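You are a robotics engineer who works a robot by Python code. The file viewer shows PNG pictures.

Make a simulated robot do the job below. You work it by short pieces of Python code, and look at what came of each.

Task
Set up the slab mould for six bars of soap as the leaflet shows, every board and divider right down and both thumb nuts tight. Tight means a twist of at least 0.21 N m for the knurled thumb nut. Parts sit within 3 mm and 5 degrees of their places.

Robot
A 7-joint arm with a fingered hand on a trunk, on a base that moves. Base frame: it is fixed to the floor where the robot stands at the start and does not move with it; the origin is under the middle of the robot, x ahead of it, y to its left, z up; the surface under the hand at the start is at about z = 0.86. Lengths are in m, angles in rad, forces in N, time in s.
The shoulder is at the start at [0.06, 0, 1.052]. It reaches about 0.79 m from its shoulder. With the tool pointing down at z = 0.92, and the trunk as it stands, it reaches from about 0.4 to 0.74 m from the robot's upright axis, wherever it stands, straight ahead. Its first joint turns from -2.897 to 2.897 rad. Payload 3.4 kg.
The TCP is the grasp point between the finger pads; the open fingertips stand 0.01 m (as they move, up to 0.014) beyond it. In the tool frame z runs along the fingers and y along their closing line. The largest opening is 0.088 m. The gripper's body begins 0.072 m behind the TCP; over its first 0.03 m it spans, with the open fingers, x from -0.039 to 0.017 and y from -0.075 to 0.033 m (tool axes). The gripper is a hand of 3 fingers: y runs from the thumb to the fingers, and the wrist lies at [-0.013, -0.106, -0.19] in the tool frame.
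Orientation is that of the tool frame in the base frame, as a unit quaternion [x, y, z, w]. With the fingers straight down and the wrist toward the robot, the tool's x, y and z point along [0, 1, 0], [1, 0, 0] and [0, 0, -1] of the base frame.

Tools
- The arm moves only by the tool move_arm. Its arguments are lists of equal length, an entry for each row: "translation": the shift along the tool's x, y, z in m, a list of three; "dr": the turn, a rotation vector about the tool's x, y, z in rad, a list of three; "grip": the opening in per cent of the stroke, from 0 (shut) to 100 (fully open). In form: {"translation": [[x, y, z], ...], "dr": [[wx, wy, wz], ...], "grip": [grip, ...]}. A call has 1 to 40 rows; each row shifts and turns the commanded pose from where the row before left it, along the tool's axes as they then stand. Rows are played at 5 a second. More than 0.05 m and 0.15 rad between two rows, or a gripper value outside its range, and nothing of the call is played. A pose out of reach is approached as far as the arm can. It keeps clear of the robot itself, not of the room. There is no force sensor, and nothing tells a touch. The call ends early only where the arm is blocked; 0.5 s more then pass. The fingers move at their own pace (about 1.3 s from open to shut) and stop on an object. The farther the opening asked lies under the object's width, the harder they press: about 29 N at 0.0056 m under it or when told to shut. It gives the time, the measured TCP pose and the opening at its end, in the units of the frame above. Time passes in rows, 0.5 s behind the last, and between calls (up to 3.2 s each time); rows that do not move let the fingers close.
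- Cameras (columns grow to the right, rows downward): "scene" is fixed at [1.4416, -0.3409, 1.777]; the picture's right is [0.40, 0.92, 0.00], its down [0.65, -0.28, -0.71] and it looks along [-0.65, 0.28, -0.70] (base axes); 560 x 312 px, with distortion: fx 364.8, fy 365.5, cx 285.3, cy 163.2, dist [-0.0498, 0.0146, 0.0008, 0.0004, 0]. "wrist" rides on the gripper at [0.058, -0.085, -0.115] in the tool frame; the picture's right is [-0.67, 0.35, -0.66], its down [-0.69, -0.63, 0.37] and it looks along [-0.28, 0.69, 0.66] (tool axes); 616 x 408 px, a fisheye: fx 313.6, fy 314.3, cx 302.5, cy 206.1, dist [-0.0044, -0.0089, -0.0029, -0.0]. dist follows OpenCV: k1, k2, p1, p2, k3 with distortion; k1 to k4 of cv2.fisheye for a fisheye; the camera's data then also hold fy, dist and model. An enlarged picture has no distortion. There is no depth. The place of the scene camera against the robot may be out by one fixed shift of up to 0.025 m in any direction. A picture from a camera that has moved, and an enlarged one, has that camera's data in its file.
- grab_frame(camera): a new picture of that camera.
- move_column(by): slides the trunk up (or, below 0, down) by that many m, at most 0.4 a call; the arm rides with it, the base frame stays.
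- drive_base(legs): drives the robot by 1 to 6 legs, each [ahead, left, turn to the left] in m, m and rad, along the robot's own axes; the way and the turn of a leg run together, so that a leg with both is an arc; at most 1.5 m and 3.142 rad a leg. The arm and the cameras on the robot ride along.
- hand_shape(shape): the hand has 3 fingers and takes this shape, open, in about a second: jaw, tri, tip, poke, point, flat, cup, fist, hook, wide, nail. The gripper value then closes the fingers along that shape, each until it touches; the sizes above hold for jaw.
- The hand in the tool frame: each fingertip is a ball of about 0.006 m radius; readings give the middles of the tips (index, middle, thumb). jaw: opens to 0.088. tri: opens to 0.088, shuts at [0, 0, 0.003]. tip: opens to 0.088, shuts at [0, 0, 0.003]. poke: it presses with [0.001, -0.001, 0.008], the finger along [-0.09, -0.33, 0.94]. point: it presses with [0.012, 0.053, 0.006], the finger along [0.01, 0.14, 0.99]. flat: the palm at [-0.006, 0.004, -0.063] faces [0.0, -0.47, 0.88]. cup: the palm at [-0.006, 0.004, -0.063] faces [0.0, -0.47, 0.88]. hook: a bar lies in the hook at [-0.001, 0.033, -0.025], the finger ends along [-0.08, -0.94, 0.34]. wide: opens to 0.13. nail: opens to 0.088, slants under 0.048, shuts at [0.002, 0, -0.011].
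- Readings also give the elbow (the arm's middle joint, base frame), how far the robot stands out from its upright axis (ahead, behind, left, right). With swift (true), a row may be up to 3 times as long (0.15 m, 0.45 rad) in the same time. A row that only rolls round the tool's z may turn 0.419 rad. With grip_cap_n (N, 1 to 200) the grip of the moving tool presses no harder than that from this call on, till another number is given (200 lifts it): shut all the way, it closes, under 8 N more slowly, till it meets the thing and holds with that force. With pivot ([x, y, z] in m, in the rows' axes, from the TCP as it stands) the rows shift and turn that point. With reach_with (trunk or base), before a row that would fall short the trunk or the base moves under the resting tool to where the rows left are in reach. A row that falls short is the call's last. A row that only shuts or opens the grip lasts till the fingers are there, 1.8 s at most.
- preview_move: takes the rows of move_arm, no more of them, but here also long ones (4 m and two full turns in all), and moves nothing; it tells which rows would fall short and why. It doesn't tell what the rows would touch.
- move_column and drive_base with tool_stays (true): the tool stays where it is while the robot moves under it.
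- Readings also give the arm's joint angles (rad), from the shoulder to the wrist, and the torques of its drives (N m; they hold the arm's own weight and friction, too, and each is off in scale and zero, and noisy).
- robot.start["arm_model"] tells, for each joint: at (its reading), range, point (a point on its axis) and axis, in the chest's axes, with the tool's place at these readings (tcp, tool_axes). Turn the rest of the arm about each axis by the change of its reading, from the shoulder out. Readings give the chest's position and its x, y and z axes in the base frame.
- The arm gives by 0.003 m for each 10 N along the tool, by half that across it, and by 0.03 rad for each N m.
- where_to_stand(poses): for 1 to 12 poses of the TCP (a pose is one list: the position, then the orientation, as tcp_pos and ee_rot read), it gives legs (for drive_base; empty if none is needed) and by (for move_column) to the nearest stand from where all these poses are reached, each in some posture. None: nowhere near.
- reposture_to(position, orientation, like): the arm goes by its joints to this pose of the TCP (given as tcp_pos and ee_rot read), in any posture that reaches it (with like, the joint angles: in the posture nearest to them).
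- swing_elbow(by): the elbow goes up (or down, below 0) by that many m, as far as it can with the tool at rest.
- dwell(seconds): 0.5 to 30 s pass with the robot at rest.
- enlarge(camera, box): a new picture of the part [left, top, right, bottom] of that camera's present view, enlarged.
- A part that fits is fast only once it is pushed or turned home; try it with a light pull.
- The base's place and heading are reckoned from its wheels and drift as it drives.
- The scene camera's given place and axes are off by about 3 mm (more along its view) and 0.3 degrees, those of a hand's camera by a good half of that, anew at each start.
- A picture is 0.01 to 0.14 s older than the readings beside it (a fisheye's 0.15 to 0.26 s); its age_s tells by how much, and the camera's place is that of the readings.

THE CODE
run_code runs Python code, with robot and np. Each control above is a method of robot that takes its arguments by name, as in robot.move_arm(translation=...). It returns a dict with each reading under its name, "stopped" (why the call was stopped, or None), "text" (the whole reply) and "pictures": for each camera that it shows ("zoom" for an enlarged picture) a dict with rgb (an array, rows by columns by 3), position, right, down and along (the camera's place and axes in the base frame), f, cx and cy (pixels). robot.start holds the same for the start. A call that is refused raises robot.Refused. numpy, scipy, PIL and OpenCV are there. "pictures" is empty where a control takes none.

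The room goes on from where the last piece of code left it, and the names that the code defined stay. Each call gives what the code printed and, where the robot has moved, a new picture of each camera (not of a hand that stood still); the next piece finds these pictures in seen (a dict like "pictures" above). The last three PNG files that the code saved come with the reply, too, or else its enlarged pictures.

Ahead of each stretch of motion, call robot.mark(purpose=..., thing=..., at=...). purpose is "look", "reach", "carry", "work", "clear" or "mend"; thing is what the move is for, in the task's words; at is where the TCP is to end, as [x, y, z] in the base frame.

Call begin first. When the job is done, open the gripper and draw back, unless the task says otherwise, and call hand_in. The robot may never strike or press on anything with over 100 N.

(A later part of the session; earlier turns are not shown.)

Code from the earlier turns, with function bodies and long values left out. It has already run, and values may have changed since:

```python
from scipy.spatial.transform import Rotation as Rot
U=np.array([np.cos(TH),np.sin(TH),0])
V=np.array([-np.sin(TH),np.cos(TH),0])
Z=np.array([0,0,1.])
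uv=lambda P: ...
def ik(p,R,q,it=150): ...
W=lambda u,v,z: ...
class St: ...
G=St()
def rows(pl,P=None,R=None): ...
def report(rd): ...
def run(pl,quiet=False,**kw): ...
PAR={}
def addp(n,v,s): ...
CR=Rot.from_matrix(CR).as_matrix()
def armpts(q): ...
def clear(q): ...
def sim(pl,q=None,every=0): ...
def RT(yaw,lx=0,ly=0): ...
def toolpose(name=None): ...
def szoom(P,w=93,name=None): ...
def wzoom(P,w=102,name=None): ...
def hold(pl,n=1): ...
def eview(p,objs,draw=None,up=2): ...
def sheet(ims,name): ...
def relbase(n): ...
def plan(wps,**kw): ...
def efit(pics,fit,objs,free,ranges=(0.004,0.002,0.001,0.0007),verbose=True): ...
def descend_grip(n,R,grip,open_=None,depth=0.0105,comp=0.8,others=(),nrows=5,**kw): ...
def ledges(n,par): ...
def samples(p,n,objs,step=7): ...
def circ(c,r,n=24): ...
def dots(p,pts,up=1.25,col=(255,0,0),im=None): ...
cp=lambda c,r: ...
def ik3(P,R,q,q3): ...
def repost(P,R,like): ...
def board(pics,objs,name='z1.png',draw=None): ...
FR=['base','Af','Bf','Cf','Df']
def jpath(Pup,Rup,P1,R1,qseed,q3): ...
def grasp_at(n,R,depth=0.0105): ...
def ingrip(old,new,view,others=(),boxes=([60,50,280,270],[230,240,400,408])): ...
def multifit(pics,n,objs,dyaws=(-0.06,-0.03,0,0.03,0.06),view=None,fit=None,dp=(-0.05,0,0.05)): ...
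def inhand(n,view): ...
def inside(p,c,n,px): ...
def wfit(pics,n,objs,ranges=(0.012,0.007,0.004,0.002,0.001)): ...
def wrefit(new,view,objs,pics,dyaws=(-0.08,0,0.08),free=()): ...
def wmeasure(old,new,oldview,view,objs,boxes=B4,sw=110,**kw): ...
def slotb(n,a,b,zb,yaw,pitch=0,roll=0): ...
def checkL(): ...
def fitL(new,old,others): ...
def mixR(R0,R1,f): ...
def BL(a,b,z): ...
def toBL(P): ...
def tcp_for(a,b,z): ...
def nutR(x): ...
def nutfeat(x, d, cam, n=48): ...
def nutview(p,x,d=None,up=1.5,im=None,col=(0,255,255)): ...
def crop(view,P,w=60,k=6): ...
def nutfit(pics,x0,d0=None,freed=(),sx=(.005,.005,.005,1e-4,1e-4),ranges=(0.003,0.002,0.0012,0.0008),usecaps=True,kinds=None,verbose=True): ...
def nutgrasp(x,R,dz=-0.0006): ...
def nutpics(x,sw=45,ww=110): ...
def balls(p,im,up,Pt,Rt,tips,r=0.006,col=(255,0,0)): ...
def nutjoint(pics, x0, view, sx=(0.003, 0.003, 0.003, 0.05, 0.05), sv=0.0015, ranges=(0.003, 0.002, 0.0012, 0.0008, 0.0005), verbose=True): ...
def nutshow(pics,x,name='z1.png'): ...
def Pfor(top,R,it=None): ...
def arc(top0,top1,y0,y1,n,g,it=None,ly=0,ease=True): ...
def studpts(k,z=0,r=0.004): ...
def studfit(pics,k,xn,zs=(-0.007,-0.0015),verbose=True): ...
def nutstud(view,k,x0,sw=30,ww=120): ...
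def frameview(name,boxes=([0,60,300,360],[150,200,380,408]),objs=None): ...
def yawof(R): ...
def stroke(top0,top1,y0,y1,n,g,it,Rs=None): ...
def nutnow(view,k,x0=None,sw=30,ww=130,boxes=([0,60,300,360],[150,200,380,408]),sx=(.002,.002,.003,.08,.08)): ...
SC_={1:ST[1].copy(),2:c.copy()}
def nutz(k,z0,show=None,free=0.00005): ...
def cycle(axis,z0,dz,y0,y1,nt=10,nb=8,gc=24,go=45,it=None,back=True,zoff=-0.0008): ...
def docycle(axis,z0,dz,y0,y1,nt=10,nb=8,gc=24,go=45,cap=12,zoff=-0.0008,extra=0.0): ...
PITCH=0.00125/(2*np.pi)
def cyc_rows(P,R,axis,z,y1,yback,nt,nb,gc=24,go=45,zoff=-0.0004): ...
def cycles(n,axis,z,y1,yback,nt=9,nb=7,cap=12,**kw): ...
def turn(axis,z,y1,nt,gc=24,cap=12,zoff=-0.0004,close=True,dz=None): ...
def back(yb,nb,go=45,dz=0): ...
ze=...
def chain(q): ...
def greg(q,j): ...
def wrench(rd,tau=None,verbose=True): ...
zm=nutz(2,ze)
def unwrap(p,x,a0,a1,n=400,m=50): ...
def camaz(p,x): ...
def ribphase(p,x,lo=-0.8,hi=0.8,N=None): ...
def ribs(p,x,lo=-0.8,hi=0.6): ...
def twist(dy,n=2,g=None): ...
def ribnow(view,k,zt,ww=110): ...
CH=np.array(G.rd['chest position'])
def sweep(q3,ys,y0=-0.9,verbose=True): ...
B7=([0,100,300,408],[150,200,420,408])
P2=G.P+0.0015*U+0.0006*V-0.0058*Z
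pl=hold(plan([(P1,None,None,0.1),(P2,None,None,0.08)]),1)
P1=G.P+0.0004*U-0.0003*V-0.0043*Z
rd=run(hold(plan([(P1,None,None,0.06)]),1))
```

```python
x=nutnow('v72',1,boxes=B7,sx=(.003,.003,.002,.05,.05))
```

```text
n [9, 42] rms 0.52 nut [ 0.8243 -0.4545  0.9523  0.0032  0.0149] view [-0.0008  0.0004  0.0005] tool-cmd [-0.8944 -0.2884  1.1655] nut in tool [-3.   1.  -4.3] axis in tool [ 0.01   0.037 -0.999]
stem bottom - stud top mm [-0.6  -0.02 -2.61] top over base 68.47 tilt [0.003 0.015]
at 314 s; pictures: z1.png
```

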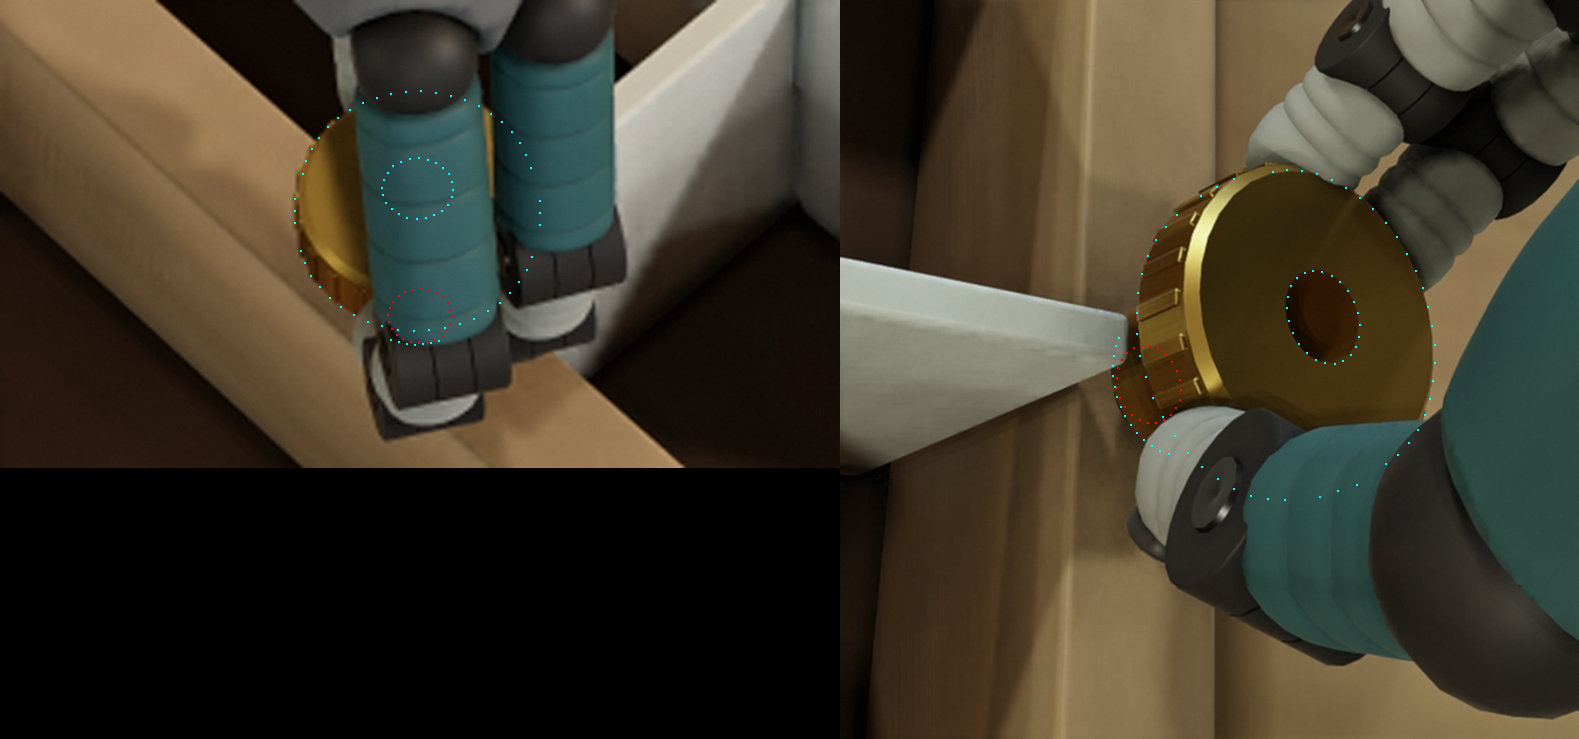

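```python
ITc=np.array([-2.3,0.3,2.8])/1000
def RB(y,b): return RT(y,0,0)@Rot.from_rotvec([0,b,0]).as_matrix()
def knots(ya,yb,na,nb,nm):
    k=[(ya+0.128*i,-0.072*i) for i in range(na,0,-1)]+[(y,0) for y in np.linspace(ya,yb,nm+1)]+[(yb-0.128*i,0.072*i) for i in range(1,nb+1)]
    return k
axis1=W(uv(SC_[1])[0]+0.0002,uv(SC_[1])[1]+0.0003,0)
def kpose(k,ztop,depth=0.0062): R=RB(*k);return axis1+(ztop-depth)*Z-R@ITc,R
q=np.array(G.rd['joint angles'])
K=knots(-0.48,-1.38,3,2,3)
for k in K[3::-1]+K:
    P,R=kpose(k,0.951);q,e=ik(CR.T@(P-CH),CR.T@R,q);a=armpts(q)
    tp=np.array([[0.005,0.0175,0.003],[-0.0095,0.0178,0.003],[0,-0.018,0.002]])
    print(np.round(k,2),q.round(2),'err %.4f'%e,'clear',np.round(clear(q),3),'ext %.3f'%np.linalg.norm(a[3]-a[0]),'tips z',[(round((P+R@t)[2]*1000-951,1)) for t in tp],'thumb a %.1f'%toBL(P+R@tp[2])[0])
pl=[[*kpose(k,0.951),24] for k in K];print(np.linalg.norm(rows(pl[1:],*pl[0][:2])['dr'],axis=1),np.array(rows(pl[1:],*pl[0][:2])['dr']).round(3))
```

```text
[-0.48  0.  ] [ 0.23  0.85 -0.15  1.23 -0.05  0.44  0.26] err 0.0000 clear [0.078 0.19 ] ext 0.507 tips z [np.float64(-6.4), np.float64(-6.4), np.float64(-5.4)] thumb a -15.2
[-0.35 -0.07] [ 0.26  0.85 -0.1   1.22 -0.08  0.43  0.12] err 0.0000 clear [0.078 0.185] ext 0.508 tips z [np.float64(-6.9), np.float64(-5.9), np.float64(-5.6)] thumb a -16.4
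[-0.22 -0.14] [ 0.29  0.84 -0.05  1.23 -0.12  0.42 -0.01] err 0.0000 clear [0.076 0.179] ext 0.506 tips z [np.float64(-7.4), np.float64(-5.4), np.float64(-5.7)] thumb a -17.4
[-0.1  -0.22] [ 0.33  0.83  0.01  1.26 -0.15  0.38 -0.14] err 0.0000 clear [0.073 0.172] ext 0.503 tips z [np.float64(-8.0), np.float64(-4.9), np.float64(-5.9)] thumb a -18.1
[-0.1  -0.22] [ 0.33  0.83  0.01  1.26 -0.15  0.38 -0.14] err 0.0000 clear [0.073 0.172] ext 0.503 tips z [np.float64(-8.0), np.float64(-4.9), np.float64(-5.9)] thumb a -18.1
[-0.22 -0.14] [ 0.29  0.84 -0.05  1.23 -0.12  0.42 -0.01] err 0.0000 clear [0.076 0.179] ext 0.506 tips z [np.float64(-7.4), np.float64(-5.4), np.float64(-5.7)] thumb a -17.4
[-0.35 -0.07] [ 0.26  0.85 -0.1   1.22 -0.08  0.43  0.12] err 0.0000 clear [0.078 0.185] ext 0.508 tips z [np.float64(-6.9), np.float64(-5.9), np.float64(-5.6)] thumb a -16.4
[-0.48  0.  ] [ 0.23  0.85 -0.15  1.23 -0.04  0.44  0.25] err 0.0000 clear [0.078 0.19 ] ext 0.507 tips z [np.float64(-6.4), np.float64(-6.4), np.float64(-5.4)] thumb a -15.2
[-0.78  0.  ] [ 0.02  0.92 -0.42  1.16 -0.06  0.56  0.66] err 0.0000 clear [0.105 0.22 ] ext 0.516 tips z [np.float64(-6.4), np.float64(-6.4), np.float64(-5.4)] thumb a -11.3
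[-1.08  0.  ] [-0.08  1.04 -0.58  1.   -0.04  0.78  1.  ] err 0.0000 clear [0.128 0.248] ext 0.534 tips z [np.float64(-6.4), np.float64(-6.4), np.float64(-5.4)] thumb a -6.5
[-1.38  0.  ] [-0.05  1.21 -0.66  0.69 -0.    1.1   1.27] err 0.0000 clear [0.138 0.273] ext 0.561 tips z [np.float64(-6.4), np.float64(-6.4), np.float64(-5.4)] thumb a -1.1
[-1.51  0.07] [-0.06  1.22 -0.69  0.71  0.01  1.11  1.41] err 0.0000 clear [0.14  0.273] ext 0.560 tips z [np.float64(-5.9), np.float64(-6.9), np.float64(-5.2)] thumb a 1.2
[-1.64  0.14] [-0.08  1.22 -0.72  0.72  0.03  1.12  1.56] err 0.0000 clear [0.144 0.273] ext 0.559 tips z [np.float64(-5.4), np.float64(-7.4), np.float64(-5.1)] thumb a 3.5
[0.1468 0.1468 0.1468 0.3    0.3    0.3    0.1468 0.1468] [[ 0.023  0.072  0.126]
 [ 0.014  0.072  0.127]
 [ 0.005  0.072  0.128]
 [ 0.     0.     0.3  ]
 [ 0.     0.     0.3  ]
 [ 0.     0.     0.3  ]
 [-0.005  0.072  0.128]
 [-0.014  0.072  0.127]]
at 314 s; pictures: none, as the robot has not moved
```

```python
IT=np.array([-2.8,0.6,-4.3])/1000
top0=G.P+G.R@IT;print(uv(top0),uv(axis1))
top1=axis1+(uv(top0)[2]-0.0010)*Z
a=stroke(top0,top1,yawof(G.R),-1.38,8,24,IT,G.R)
print(np.linalg.norm(rows(a)['dr'],axis=1).max())
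robot.mark(purpose='work',thing='second thumb nut, screw on',at=[float(v) for v in a[-1][0]])
rd=run(hold(a,1));wrench(rd)
```

```text
[ 0.825  -0.4539  0.9511] [ 0.8248 -0.4541  0.    ]
0.13581046900613
t 316.4 stopped None uvz [ 0.8254 -0.4524  0.9482] err mm(uvz) [-2.0318  0.5592  2.4036] rot err [ 0.0002  0.002  -0.0047] gap 0.0239
  q [-0.044, 1.21, -0.648, 0.689, -0.014, 1.107, 1.272] tau [0.58, -12.01, -2.14, -3.06, -0.31, 0.37, 0.05] elbow [ 0.4925 -0.27    1.1729] chest z 1.1056
dtau [ 0.74  1.51  0.47  1.04  0.19  0.57 -0.  ] F(tool) [-1.9 -0.3  2.2] M [0.054 0.01  0.087] +-0.064
at 316 s; pictures: scene, wrist
```

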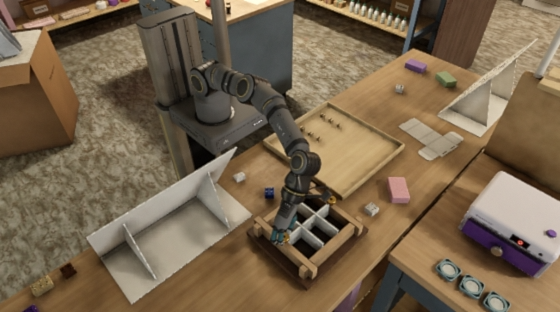

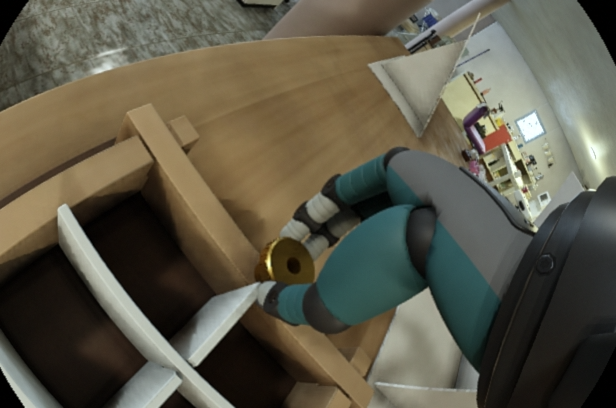

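```python
x=nutnow('v73',1,boxes=B7,sx=(.003,.003,.002,.05,.05))
```

```text
n [23, 45] rms 0.42 nut [ 0.8244 -0.4543  0.9516  0.0205 -0.0044] view [-0.0015  0.0014 -0.0007] tool-cmd [-0.822  -0.4758  0.9116] nut in tool [-2.3  0.3 -4.9] axis in tool [-0.012  0.016 -1.   ]
stem bottom - stud top mm [-0.09  0.6  -3.27] top over base 67.80 tilt [ 0.021 -0.004]
at 316 s; pictures: z1.png
```

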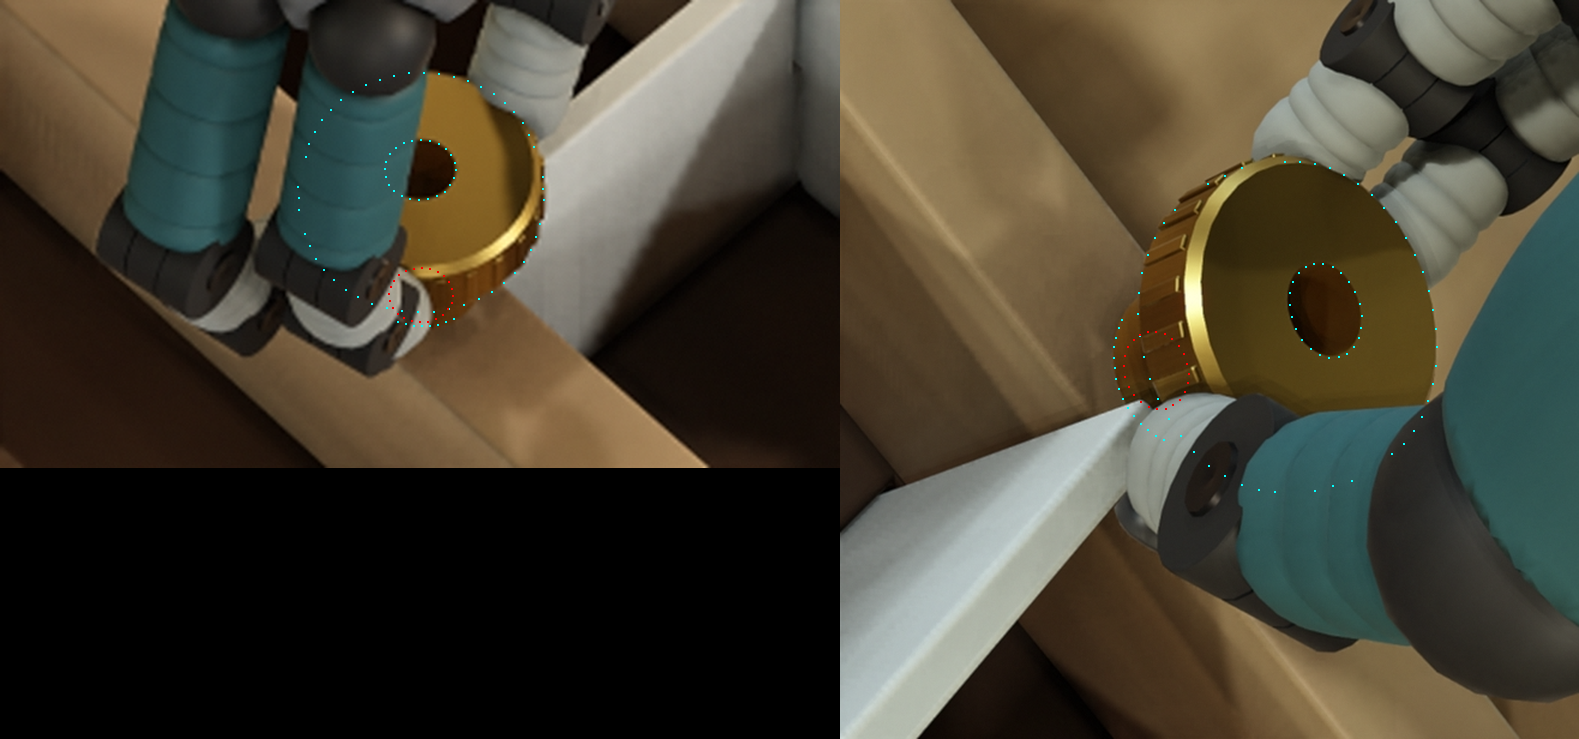

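```python
zA=nutz(1,0.9519);print('top',(zA-0.8838)*1000)
def kcycle(K,z,gc=24,go=45,depth=0.0062,P=None,R=None,last=None):
    # open, swing back along the knots, close, turn
    P=G.P if P is None else P;R=G.R if R is None else R
    y=yawof(R);Kb=[k for k in (last or K)[::-1] if k[0]>y+0.02]
    if last is not None: Kb=[k for k in Kb if k[0]<K[-1][0]+0.02]+[k for k in K[::-1] if k[0]>K[-1][0]+0.02]
    b=[[*kpose(k,z,depth),go] for k in Kb]
    t=[[*kpose(k,z-PITCH*(K[0][0]-k[0]),depth),gc] for k in K[1:]]
    return [[P,R,go]]+b+[[b[-1][0],b[-1][1],gc]]+t,z-PITCH*(K[0][0]-K[-1][0])
def kcycles(n,K,z,cap=12,**kw):
    pl=[];P,R=G.P,G.R
    for i in range(n):
        p,z=kcycle(K,z,P=P,R=R,**kw);pl+=p;P,R=p[-1][:2];kw.pop('last',None)
    assert len(pl)<=40,len(pl)
    return run(pl,quiet=True,grip_cap_n=cap),z
Kp=[(y,0) for y in (-0.48,-0.66,-0.93,-1.2,-1.38)]
rd,ze=kcycles(2,Kp,zA,depth=0.0066)
zm=nutz(1,ze,show='z1.png');print('t',rd['time'],'expected %.2f measured %.2f'%((ze-0.8838)*1000,(zm-0.8838)*1000),rd['stopped']);wrench(rd);report(rd)
```

```text
top 68.16172916614649
Traceback (most recent call last):
  File "code216", line 17, in <module>
    rd,ze=kcycles(2,Kp,zA,depth=0.0066)
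          ~~~~~~~^^^^^^^^^^^^^^^^^^^^^^
  File "code216", line 15, in kcycles
    return run(pl,quiet=True,grip_cap_n=cap),z
           ~~~^^^^^^^^^^^^^^^^^^^^^^^^^^^^^^
  File "code13", line 41, in run
    rd=robot.move_arm(**rows(part),**kw)
Refused: row 2 steps farther than a row can; nothing moved
at 316 s; pictures: scene, wrist, 619_zoom.png
```

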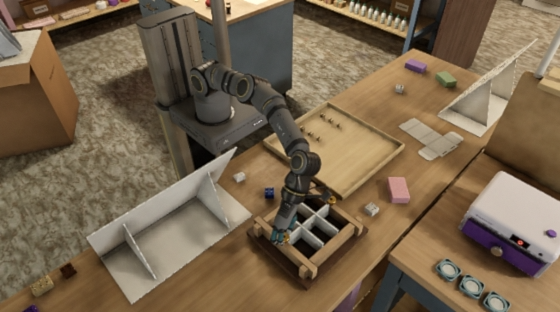

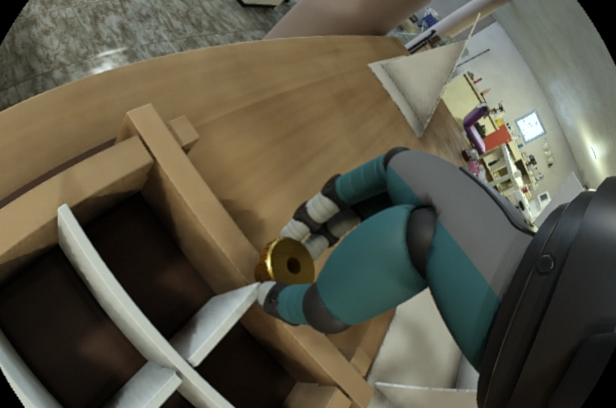

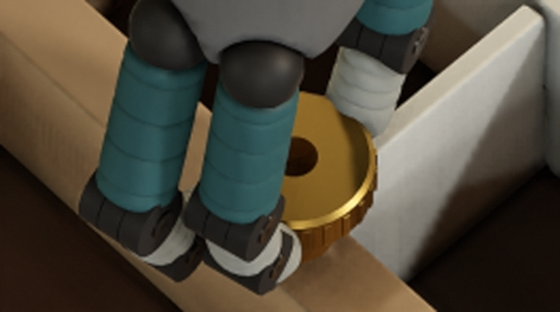

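```python
Kp=[(y,0) for y in (-0.48,-0.62,-0.93,-1.24,-1.38)]
rd,ze=kcycles(2,Kp,zA,depth=0.0066)
zm=nutz(1,ze,show='z1.png');print('t',rd['time'],'expected %.2f measured %.2f'%((ze-0.8838)*1000,(zm-0.8838)*1000),rd['stopped']);wrench(rd);report(rd)
```

```text
t 326.1 expected 67.80 measured 67.76 None
dtau [ 0.32 -1.52 -0.44 -0.53 -0.25 -0.08  0.05] F(tool) [-0.1  0.3 -2.3] M [0.    0.003 0.038] +-0.064
t 326.1 stopped None uvz [ 0.8264 -0.4539  0.9477] err mm(uvz) [-0.5536 -0.5209 -0.1036] rot err [ 0.0042  0.0016 -0.0008] gap 0.0225
  q [-0.052, 1.216, -0.688, 0.691, 0.031, 1.1, 1.253] tau [0.16, -14.93, -3.15, -4.52, -0.74, -0.29, 0.1] elbow [ 0.4917 -0.2678  1.1722] chest z 1.1056
at 326 s; pictures: scene, wrist, z1.png
```

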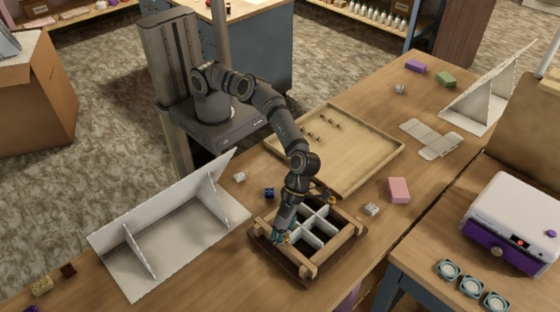

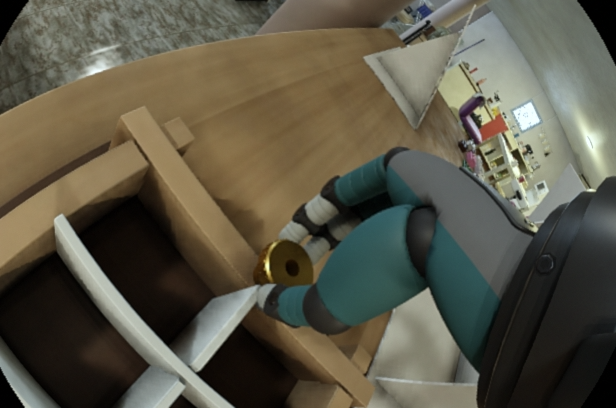

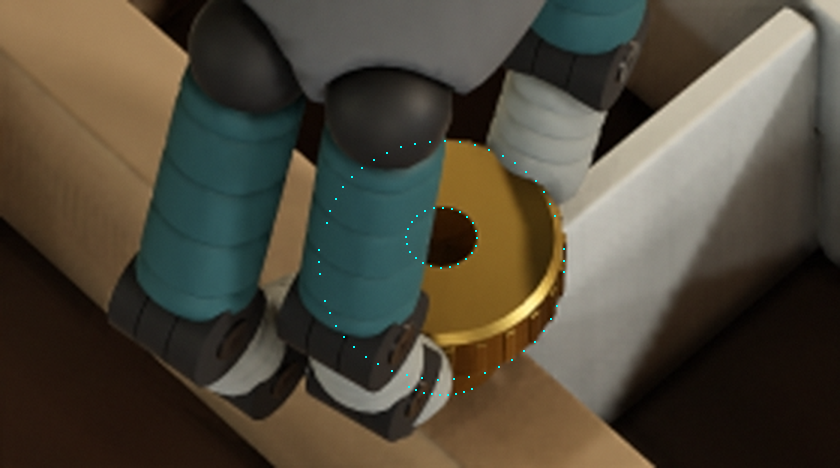

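```python
x=nutnow('v74',1,x0=np.r_[uv(SC_[1])[:2],zm,0,0],boxes=B7,sx=(.0005,.0005,.0003,.01,.01));print(G.rd['fingertips'])
```

```text
n [24, 47] rms 0.42 nut [ 0.8246 -0.4544  0.9515  0.008  -0.0085] view [ 0.0007 -0.0004  0.0002] tool-cmd [ 0.3294 -0.901   0.0652] nut in tool [-2.7 -0.4 -3.7] axis in tool [-0.012  0.005 -1.   ]
stem bottom - stud top mm [ 0.17  0.18 -3.33] top over base 67.74 tilt [ 0.008 -0.009]
[[0.005, 0.016, 0.0025], [-0.0089, 0.0168, 0.0025], [-0.0004, -0.0188, 0.002]]
at 326 s; pictures: z1.png
```

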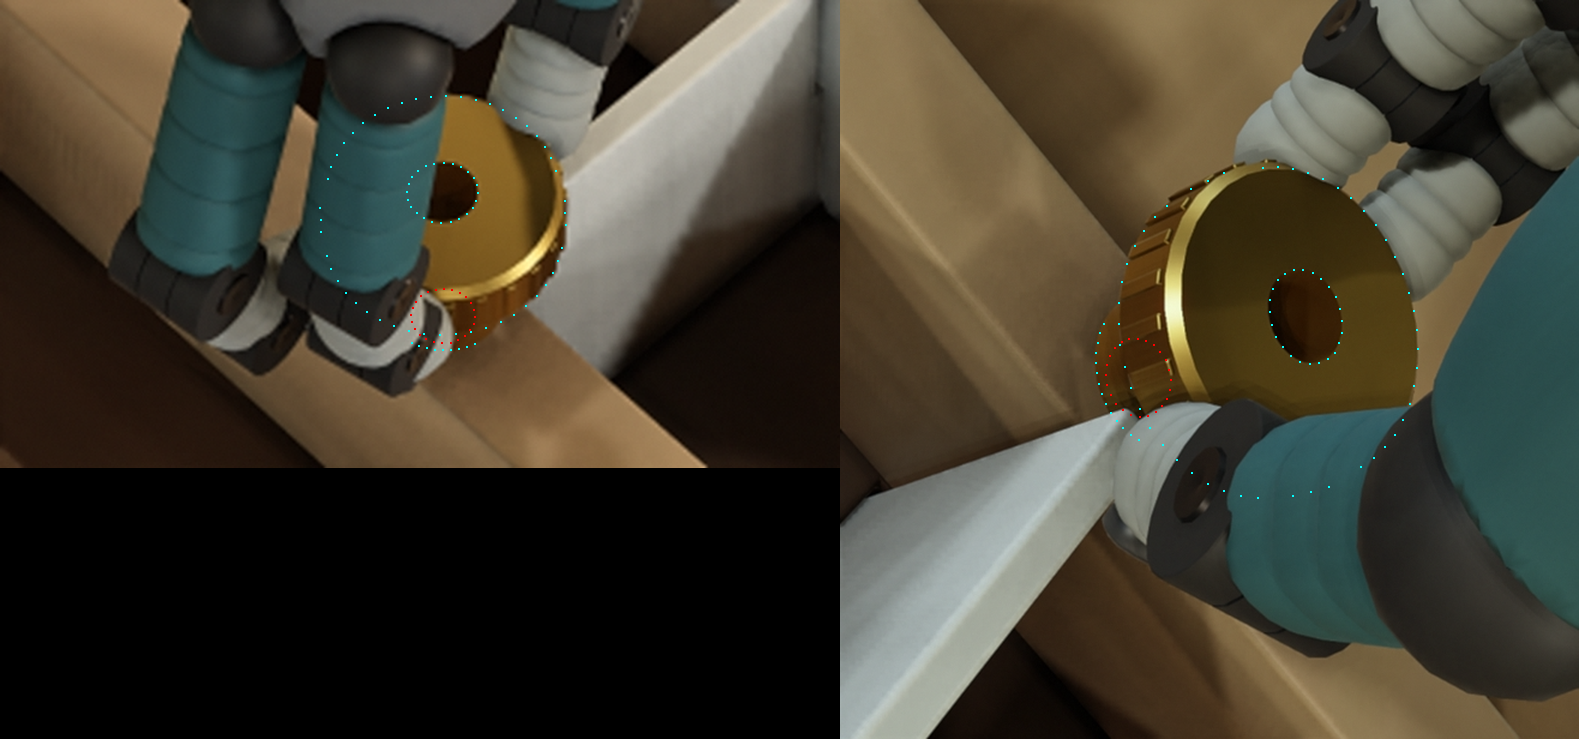

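```python
KH=knots(-0.48,-1.38,2,2,3)
zt1=zm
for i in range(2):
    rd,ze=kcycles(2,KH,zt1,depth=0.0066)
    zm=nutz(1,ze,show='z1.png');print('t',rd['time'],'expected %.2f measured %.2f'%((ze-0.8838)*1000,(zm-0.8838)*1000),rd['stopped'],rd['finger_gap'],rd['joint angles']);wrench(rd);zt1=zm
    if rd['stopped'] or abs(zm-ze)>0.00025: break
```

```text
t 337.0 expected 67.20 measured 67.39 None 0.0232 [-0.103, 1.236, -0.784, 0.721, 0.101, 1.127, 1.539]
dtau [ 0.76 -1.25 -1.18 -1.13 -0.37 -0.35  0.14] F(tool) [ 1.9  1.4 -2.3] M [ 0.007 -0.014  0.085] +-0.064
t 348.0 expected 66.83 measured 66.94 None 0.0242 [-0.115, 1.241, -0.813, 0.728, 0.129, 1.124, 1.532]
dtau [ 1.41 -0.36 -0.68  0.64 -0.44  0.93 -0.09] F(tool) [-4.2  0.8 -2.6] M [ 0.022 -0.015  0.035] +-0.064
at 348 s; pictures: scene, wrist, z1.png
```

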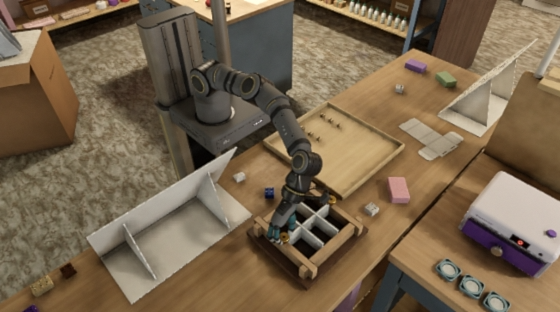

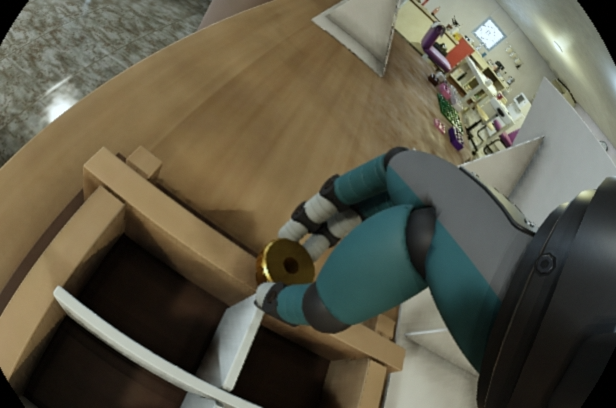

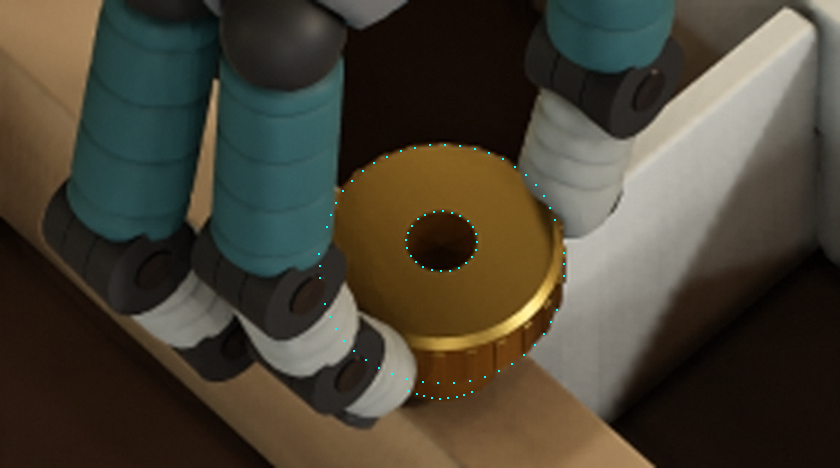

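```python
for i in range(4):
    rd,ze=kcycles(2,KH,zt1,depth=0.0064)
    zm=nutz(1,ze,show='z1.png');print('t',rd['time'],'expected %.2f measured %.2f'%((ze-0.8838)*1000,(zm-0.8838)*1000),rd['stopped'],rd['finger_gap'],rd['joint angles']);wrench(rd);zt1=zm
    if rd['stopped'] or abs(zm-ze)>0.0003 or zm-0.8838<0.0654: break
```

```text
t 358.8 expected 66.38 measured 66.36 None 0.0261 [-0.115, 1.248, -0.827, 0.726, 0.152, 1.122, 1.525]
dtau [ 1.51 -0.4  -0.89 -0.01 -0.45 -0.21  0.11] F(tool) [ 1.1  2.5 -0.5] M [-0.013 -0.006  0.069] +-0.064
t 369.6 expected 65.79 measured 65.86 None 0.025 [-0.134, 1.246, -0.85, 0.752, 0.173, 1.107, 1.518]
dtau [ 0.94 -0.74 -1.05  1.42 -0.38  0.62 -0.03] F(tool) [-3.1  1.1 -2.2] M [0.04  0.027 0.04 ] +-0.064
t 381.5 expected 65.30 measured 65.28 None 0.0229 [-0.131, 1.258, -0.864, 0.738, 0.187, 1.115, 1.511]
dtau [ 0.15 -0.05 -0.01  0.1   0.07  0.03 -0.01] F(tool) [-0.1  0.1  0.1] M [ 0.059  0.002 -0.001] +-0.064
at 381 s; pictures: scene, wrist, z1.png
```

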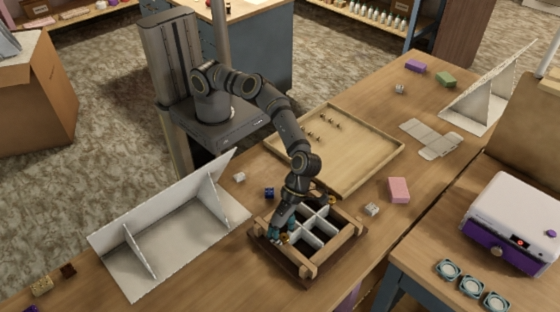

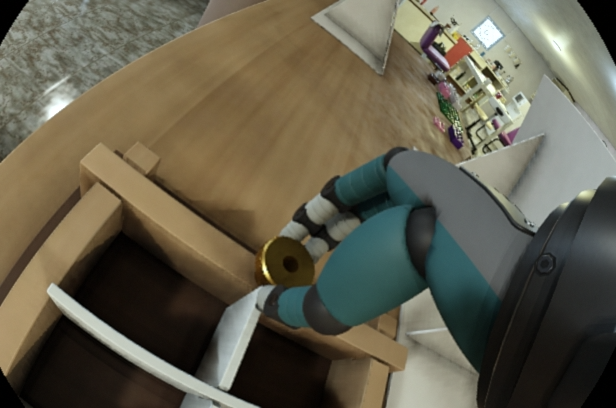

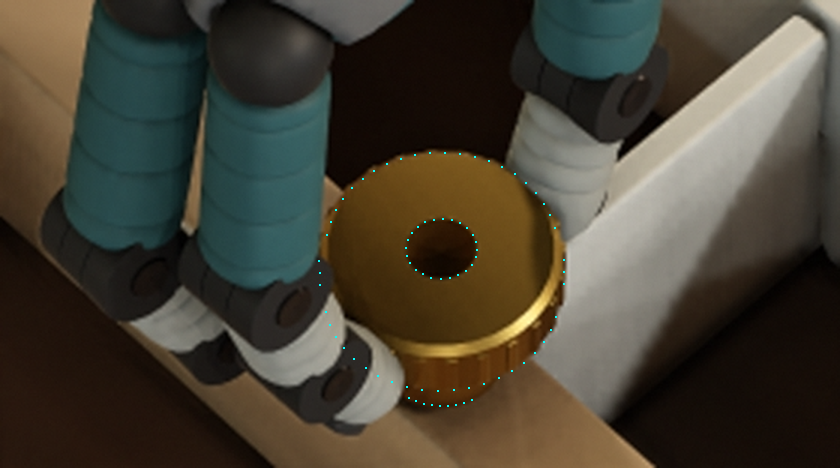

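```python
def fitdivs(tag,extra=()):
    sp=[szoom(BL(0,-45,35),75),szoom(BL(0,45,35),75),szoom(BL(0,0,35),125)]+list(extra)
    nm={'Lf':'Lf@'+tag,'d2f':'d2f@'+tag,'d1f':'d1f@'+tag}
    addp(nm['Lf'],PAR['Lf'],[.002,.002,.0005,.02,.1,.01])
    for k in ('d2f','d1f'): addp(nm[k],PAR[k],[.002,.002,.0005,.05,.1,.01])
    objs=FR+list(nm.values());efit(sp,list(nm.values()),objs,list(nm.values()),ranges=(0.003,0.002,0.001,0.0007),verbose=False)
    for v in nm.values(): relbase(v)
    return sp,objs
sp,objs=fitdivs('75')
sheet([eview(p,objs,up=1.6) for p in sp[:2]],'z1.png')
frameview('v75',B7);w=wzoom(BL(0,-80,53),90);sheet([w['rgb'],szoom(BL(0,-80,53),18)['rgb']],'z2.png')
Pt,Rt=toolpose();print([toBL(Pt+Rt@np.array(t)).round(1) for t in G.rd['fingertips']])
```

```text
Lf@75 top [ 1.7 -0.9 52.9] yaw 1.5682 roll 0.0196 pitch -0.0030 bottom ends [ 0.9 87.6 -2.9] [  0.4 -89.   -3.4]
d2f@75 top [  1.  -30.4  52.9] yaw 0.0009 roll -0.0041 pitch 0.0014 bottom ends [ 84.6 -30.5   0.8] [-82.8 -30.7   1.1]
d1f@75 top [ 0.4 31.  52.7] yaw 0.0110 roll 0.0054 pitch -0.0018 bottom ends [84.1 32.3  0.8] [-83.2  30.4   0.5]
[array([   3.4, -116.2,   58.4]), array([ -10.8, -114.5,   56. ]), array([ -0.1, -79.1,  57.5])]
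at 381 s; pictures: z1.png, z2.png
```

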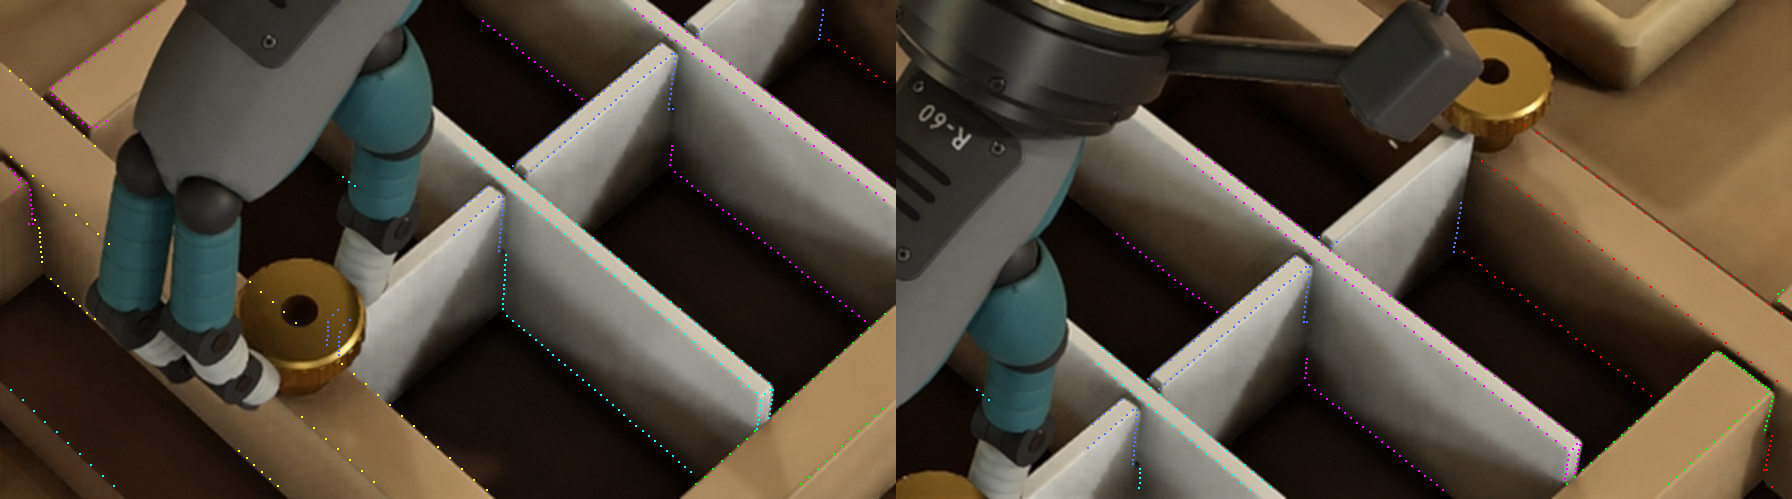

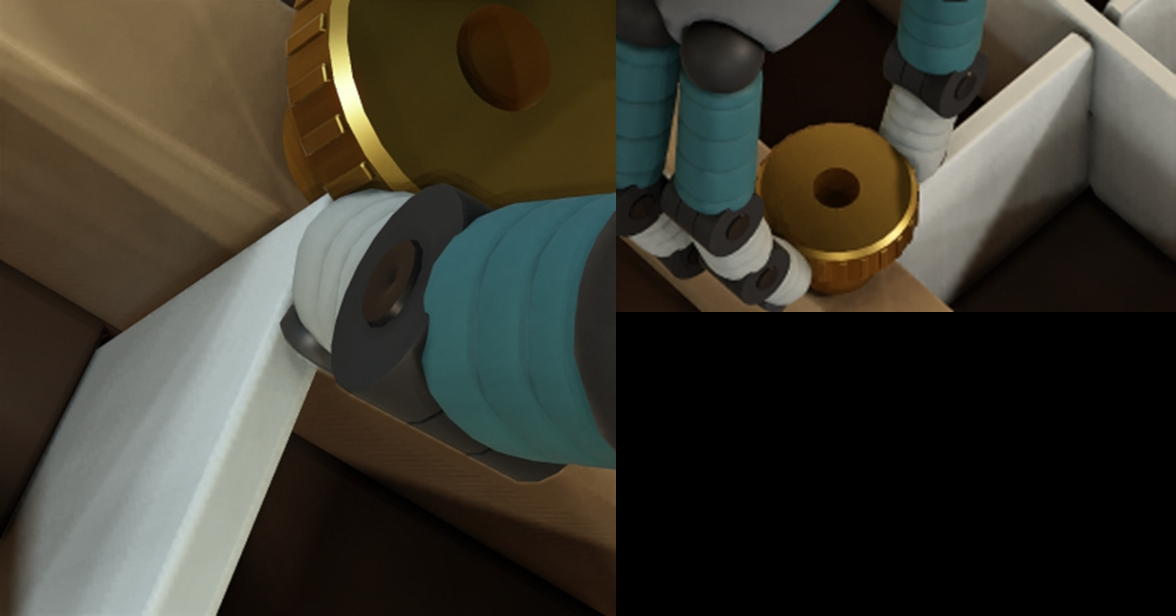

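```python
KS=[(-0.48+0.128*i,-0.072*i) for i in (3,2,1)]+[(y,0) for y in (-0.48,-0.69,-0.88,-1.0)]
Kb=[(-1.508,0.072),(-1.38,0),(-1.24,0),(-1.0,0),(-0.74,0),(-0.48,0)]+KS[2::-1]
lift=[0.0022,0.0022,0.0022,0.0018,0.001,0.0004,0,0,0]
pl=[[G.P+0.0022*Z,G.R,45]]+[[kpose(k,zt1,0.0066)[0]+l*Z,RB(*k),45] for k,l in zip(Kb,lift)]
r=rows(pl);print(np.linalg.norm(r['dr'],axis=1).round(3),np.linalg.norm(r['translation'],axis=1).round(4))
q=sim(pl)
def scycles(n,K,z,cap=12,gc=24,go=45,depth=0.0066):
    pl=[];P,R=G.P,G.R
    for i in range(n):
        t=[[*kpose(k,z-PITCH*(K[0][0]-k[0]),depth),gc] for k in K[1:]];z-=PITCH*(K[0][0]-K[-1][0])
        b=[[*kpose(k,z,depth),go] for k in K[-2::-1]]
        pl+=[[P,R,gc]]+t+[[t[-1][0],t[-1][1],go]]+b;P,R=pl[-1][:2]
    return run(pl,quiet=True,grip_cap_n=cap),z
rd=run(pl);print(clear(np.array(rd['joint angles'])))
zm=nutz(1,zt1,show='z1.png');print((zm-0.8838)*1000)
```

```text
[0.    0.147 0.147 0.14  0.24  0.26  0.26  0.147 0.147 0.147] [0.0022 0.0005 0.0004 0.0003 0.0007 0.001  0.0008 0.0007 0.0004 0.0004]
rows 10 q [ 0.23  0.84 -0.14  1.26  0.09  0.38 -0.3 ] err 0.0001 clear 0.075 cam 0.173 ext 0.561
t 384.0 stopped None uvz [ 0.8231 -0.4518  0.9412] err mm(uvz) [-1.684  -0.5131 -3.5254] rot err [-0.0002 -0.001  -0.002 ] gap 0.038
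  q [0.251, 0.838, -0.117, 1.267, 0.051, 0.368, -0.283] tau [0.1, -12.61, -0.32, -4.82, -0.02, -0.35, -0.01] elbow [ 0.4518 -0.3193  1.2564] chest z 1.1068
(np.float64(0.0714454866964969), np.float64(0.1726615412714766))
65.2934756161484
at 384 s; pictures: scene, wrist, z1.png
```

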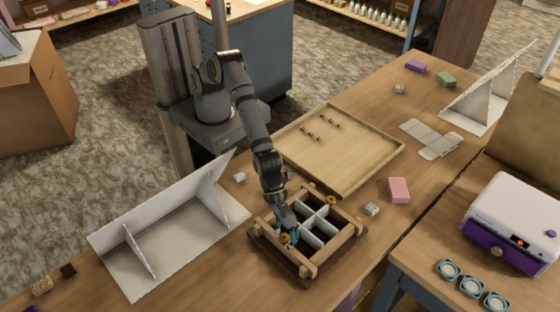

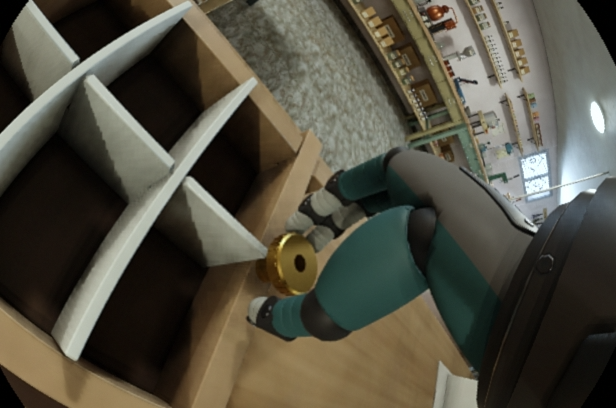

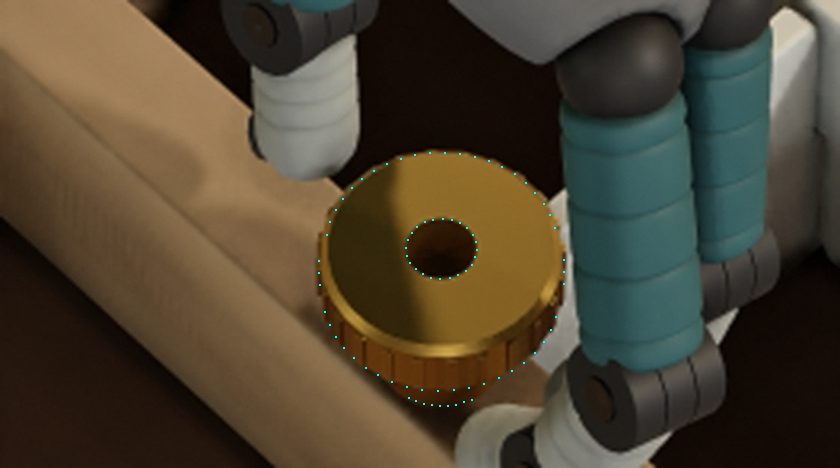

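```python
x=nutnow('v76',1,x0=np.r_[uv(SC_[1])[:2],zm,0,0],boxes=([0,100,300,408],[150,60,420,330]),sx=(.0005,.0005,.0003,.01,.01));print(G.rd['fingertips'])
Pt,Rt=toolpose();print([toBL(Pt+Rt@np.array(t)).round(1) for t in G.rd['fingertips']])
nutshow(G.pics,x)
```

```text
n [63, 76] rms 0.51 nut [ 0.8247 -0.4545  0.9493 -0.0014  0.0132] view [-0.0006  0.001   0.0005] tool-cmd [-1.6688 -1.699  -3.8386] nut in tool [-3.2  1.8 -7.9] axis in tool [-0.21   0.018 -0.978]
stem bottom - stud top mm [-0.17 -0.16 -5.59] top over base 65.48 tilt [-0.001  0.013]
[[0.0051, 0.0246, 0.0042], [-0.0101, 0.0253, 0.0042], [0.0002, -0.0274, 0.0024]]
[array([ 23.1, -95.7,  52. ]), array([  22. , -110.5,   55.2]), array([-29. , -93.6,  54.5])]
at 384 s; pictures: z1.png
```

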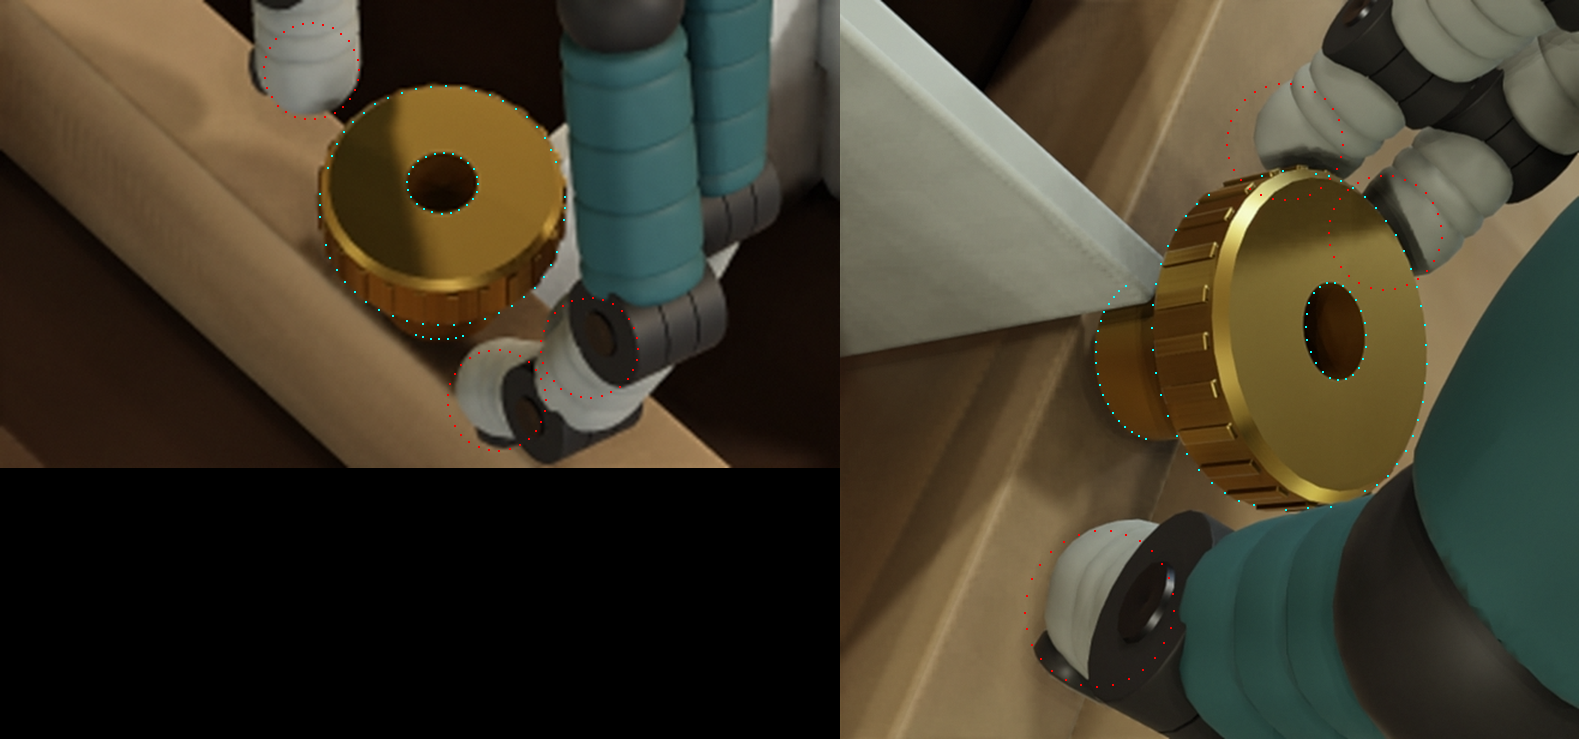

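```python
KS=[(-0.48+0.128*i,-0.072*i) for i in (3,2,1)]+[(y,0) for y in (-0.48,-0.69,-0.88,-1.0)]
OFFT=[0.003,0.0028,0.0025,0.002,0.0012,0.0005,0.0002]   # turning
OFFB=[0.003,0.003,0.003,0.003,0.0024,0.0015,0.0002]     # swinging back
def spose(k,z,off): P,R=kpose(k,z,0.0064);return P+off*Z+off*0.35*U,R
def scycles(n,z,cap=12,gc=24,go=45,pre=None):
    pl=list(pre or []);P,R=(G.P,G.R) if not pl else pl[-1][:2];K=KS
    for i in range(n):
        t=[[*spose(k,z-PITCH*(K[0][0]-k[0]),o),gc] for k,o in zip(K[1:],OFFT[1:])];z-=PITCH*(K[0][0]-K[-1][0])
        b=[[*spose(k,z,o),go] for k,o in zip(K[-2::-1],OFFB[-2::-1])]
        pl+=[[P,R,gc]]+t+[[t[-1][0],t[-1][1],go]]+b;P,R=pl[-1][:2]
    return run(pl,quiet=True,grip_cap_n=cap),z
zt1=zm
pre=[[*spose(KS[0],zt1,0.0034),45]]*2
for i in range(2):
    rd,ze=scycles(2,zt1,pre=pre);pre=None
    zm=nutz(1,ze,show='z1.png');print('expected %.2f measured %.2f'%((ze-0.8838)*1000,(zm-0.8838)*1000),np.round(clear(np.array(rd['joint angles'])),3));report(rd);zt1=zm
    ez=rd['tcp_pos'][2]-G.P[2]
    if rd['stopped'] or abs(zm-ze)>0.0002 or not(-0.0048<ez<-0.0012): break
```

```text
expected 64.93 measured 65.01 [0.073 0.172]
t 394.1 stopped None uvz [ 0.8227 -0.4532  0.9439] err mm(uvz) [-3.0826 -1.9857 -3.6758] rot err [-0.002  -0.0023 -0.0047] gap 0.0395
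  q [0.248, 0.834, -0.122, 1.262, 0.054, 0.372, -0.283] tau [-0.16, -12.27, -0.46, -4.71, -0.01, -0.43, 0.13] elbow [ 0.4504 -0.3198  1.2571] chest z 1.1068
expected 64.65 measured 64.69 [0.074 0.171]
t 403.9 stopped None uvz [ 0.8223 -0.4529  0.944 ] err mm(uvz) [-3.4782 -1.6204 -3.2875] rot err [-0.0019 -0.0021 -0.0019] gap 0.0389
  q [0.248, 0.834, -0.122, 1.26, 0.061, 0.375, -0.293] tau [0.2, -12.82, -0.27, -4.88, -0.13, -0.48, 0.07] elbow [ 0.4504 -0.3198  1.2571] chest z 1.1068
at 404 s; pictures: scene, wrist, z1.png
```

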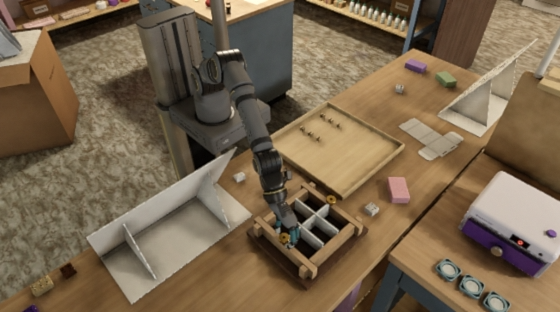

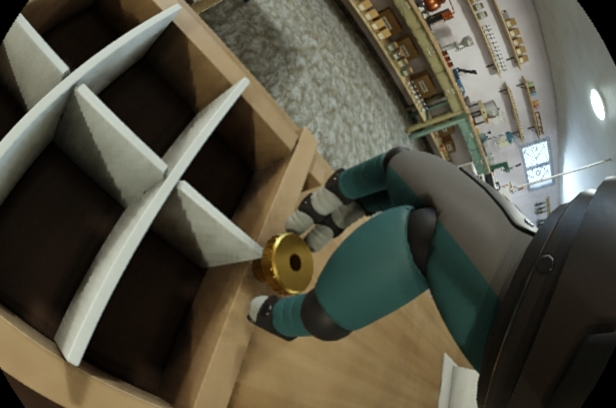

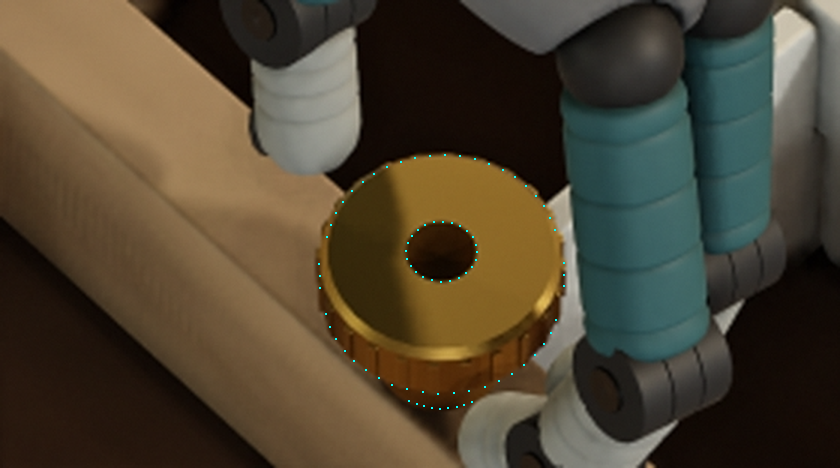

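```python
for i in range(3):
    rd,ze=scycles(2 if zt1-0.8838>0.0641 else 1,zt1)
    zm=nutz(1,ze,show='z1.png');print('t',rd['time'],'expected %.2f measured %.2f'%((ze-0.8838)*1000,(zm-0.8838)*1000),np.round(clear(np.array(rd['joint angles'])),3),'ez %.4f'%(rd['tcp_pos'][2]-G.P[2]));zt1=zm
    ez=rd['tcp_pos'][2]-G.P[2]
    if rd['stopped'] or abs(zm-ze)>0.00015 or not(-0.005<ez<-0.0012): break
```

```text
t 413.7 expected 64.33 measured 64.37 [0.073 0.171] ez -0.0029
t 423.2 expected 64.01 measured 64.05 [0.074 0.171] ez -0.0020
t 428.1 expected 63.87 measured 63.88 [0.073 0.171] ez -0.0026
at 428 s; pictures: scene, wrist, z1.png
```

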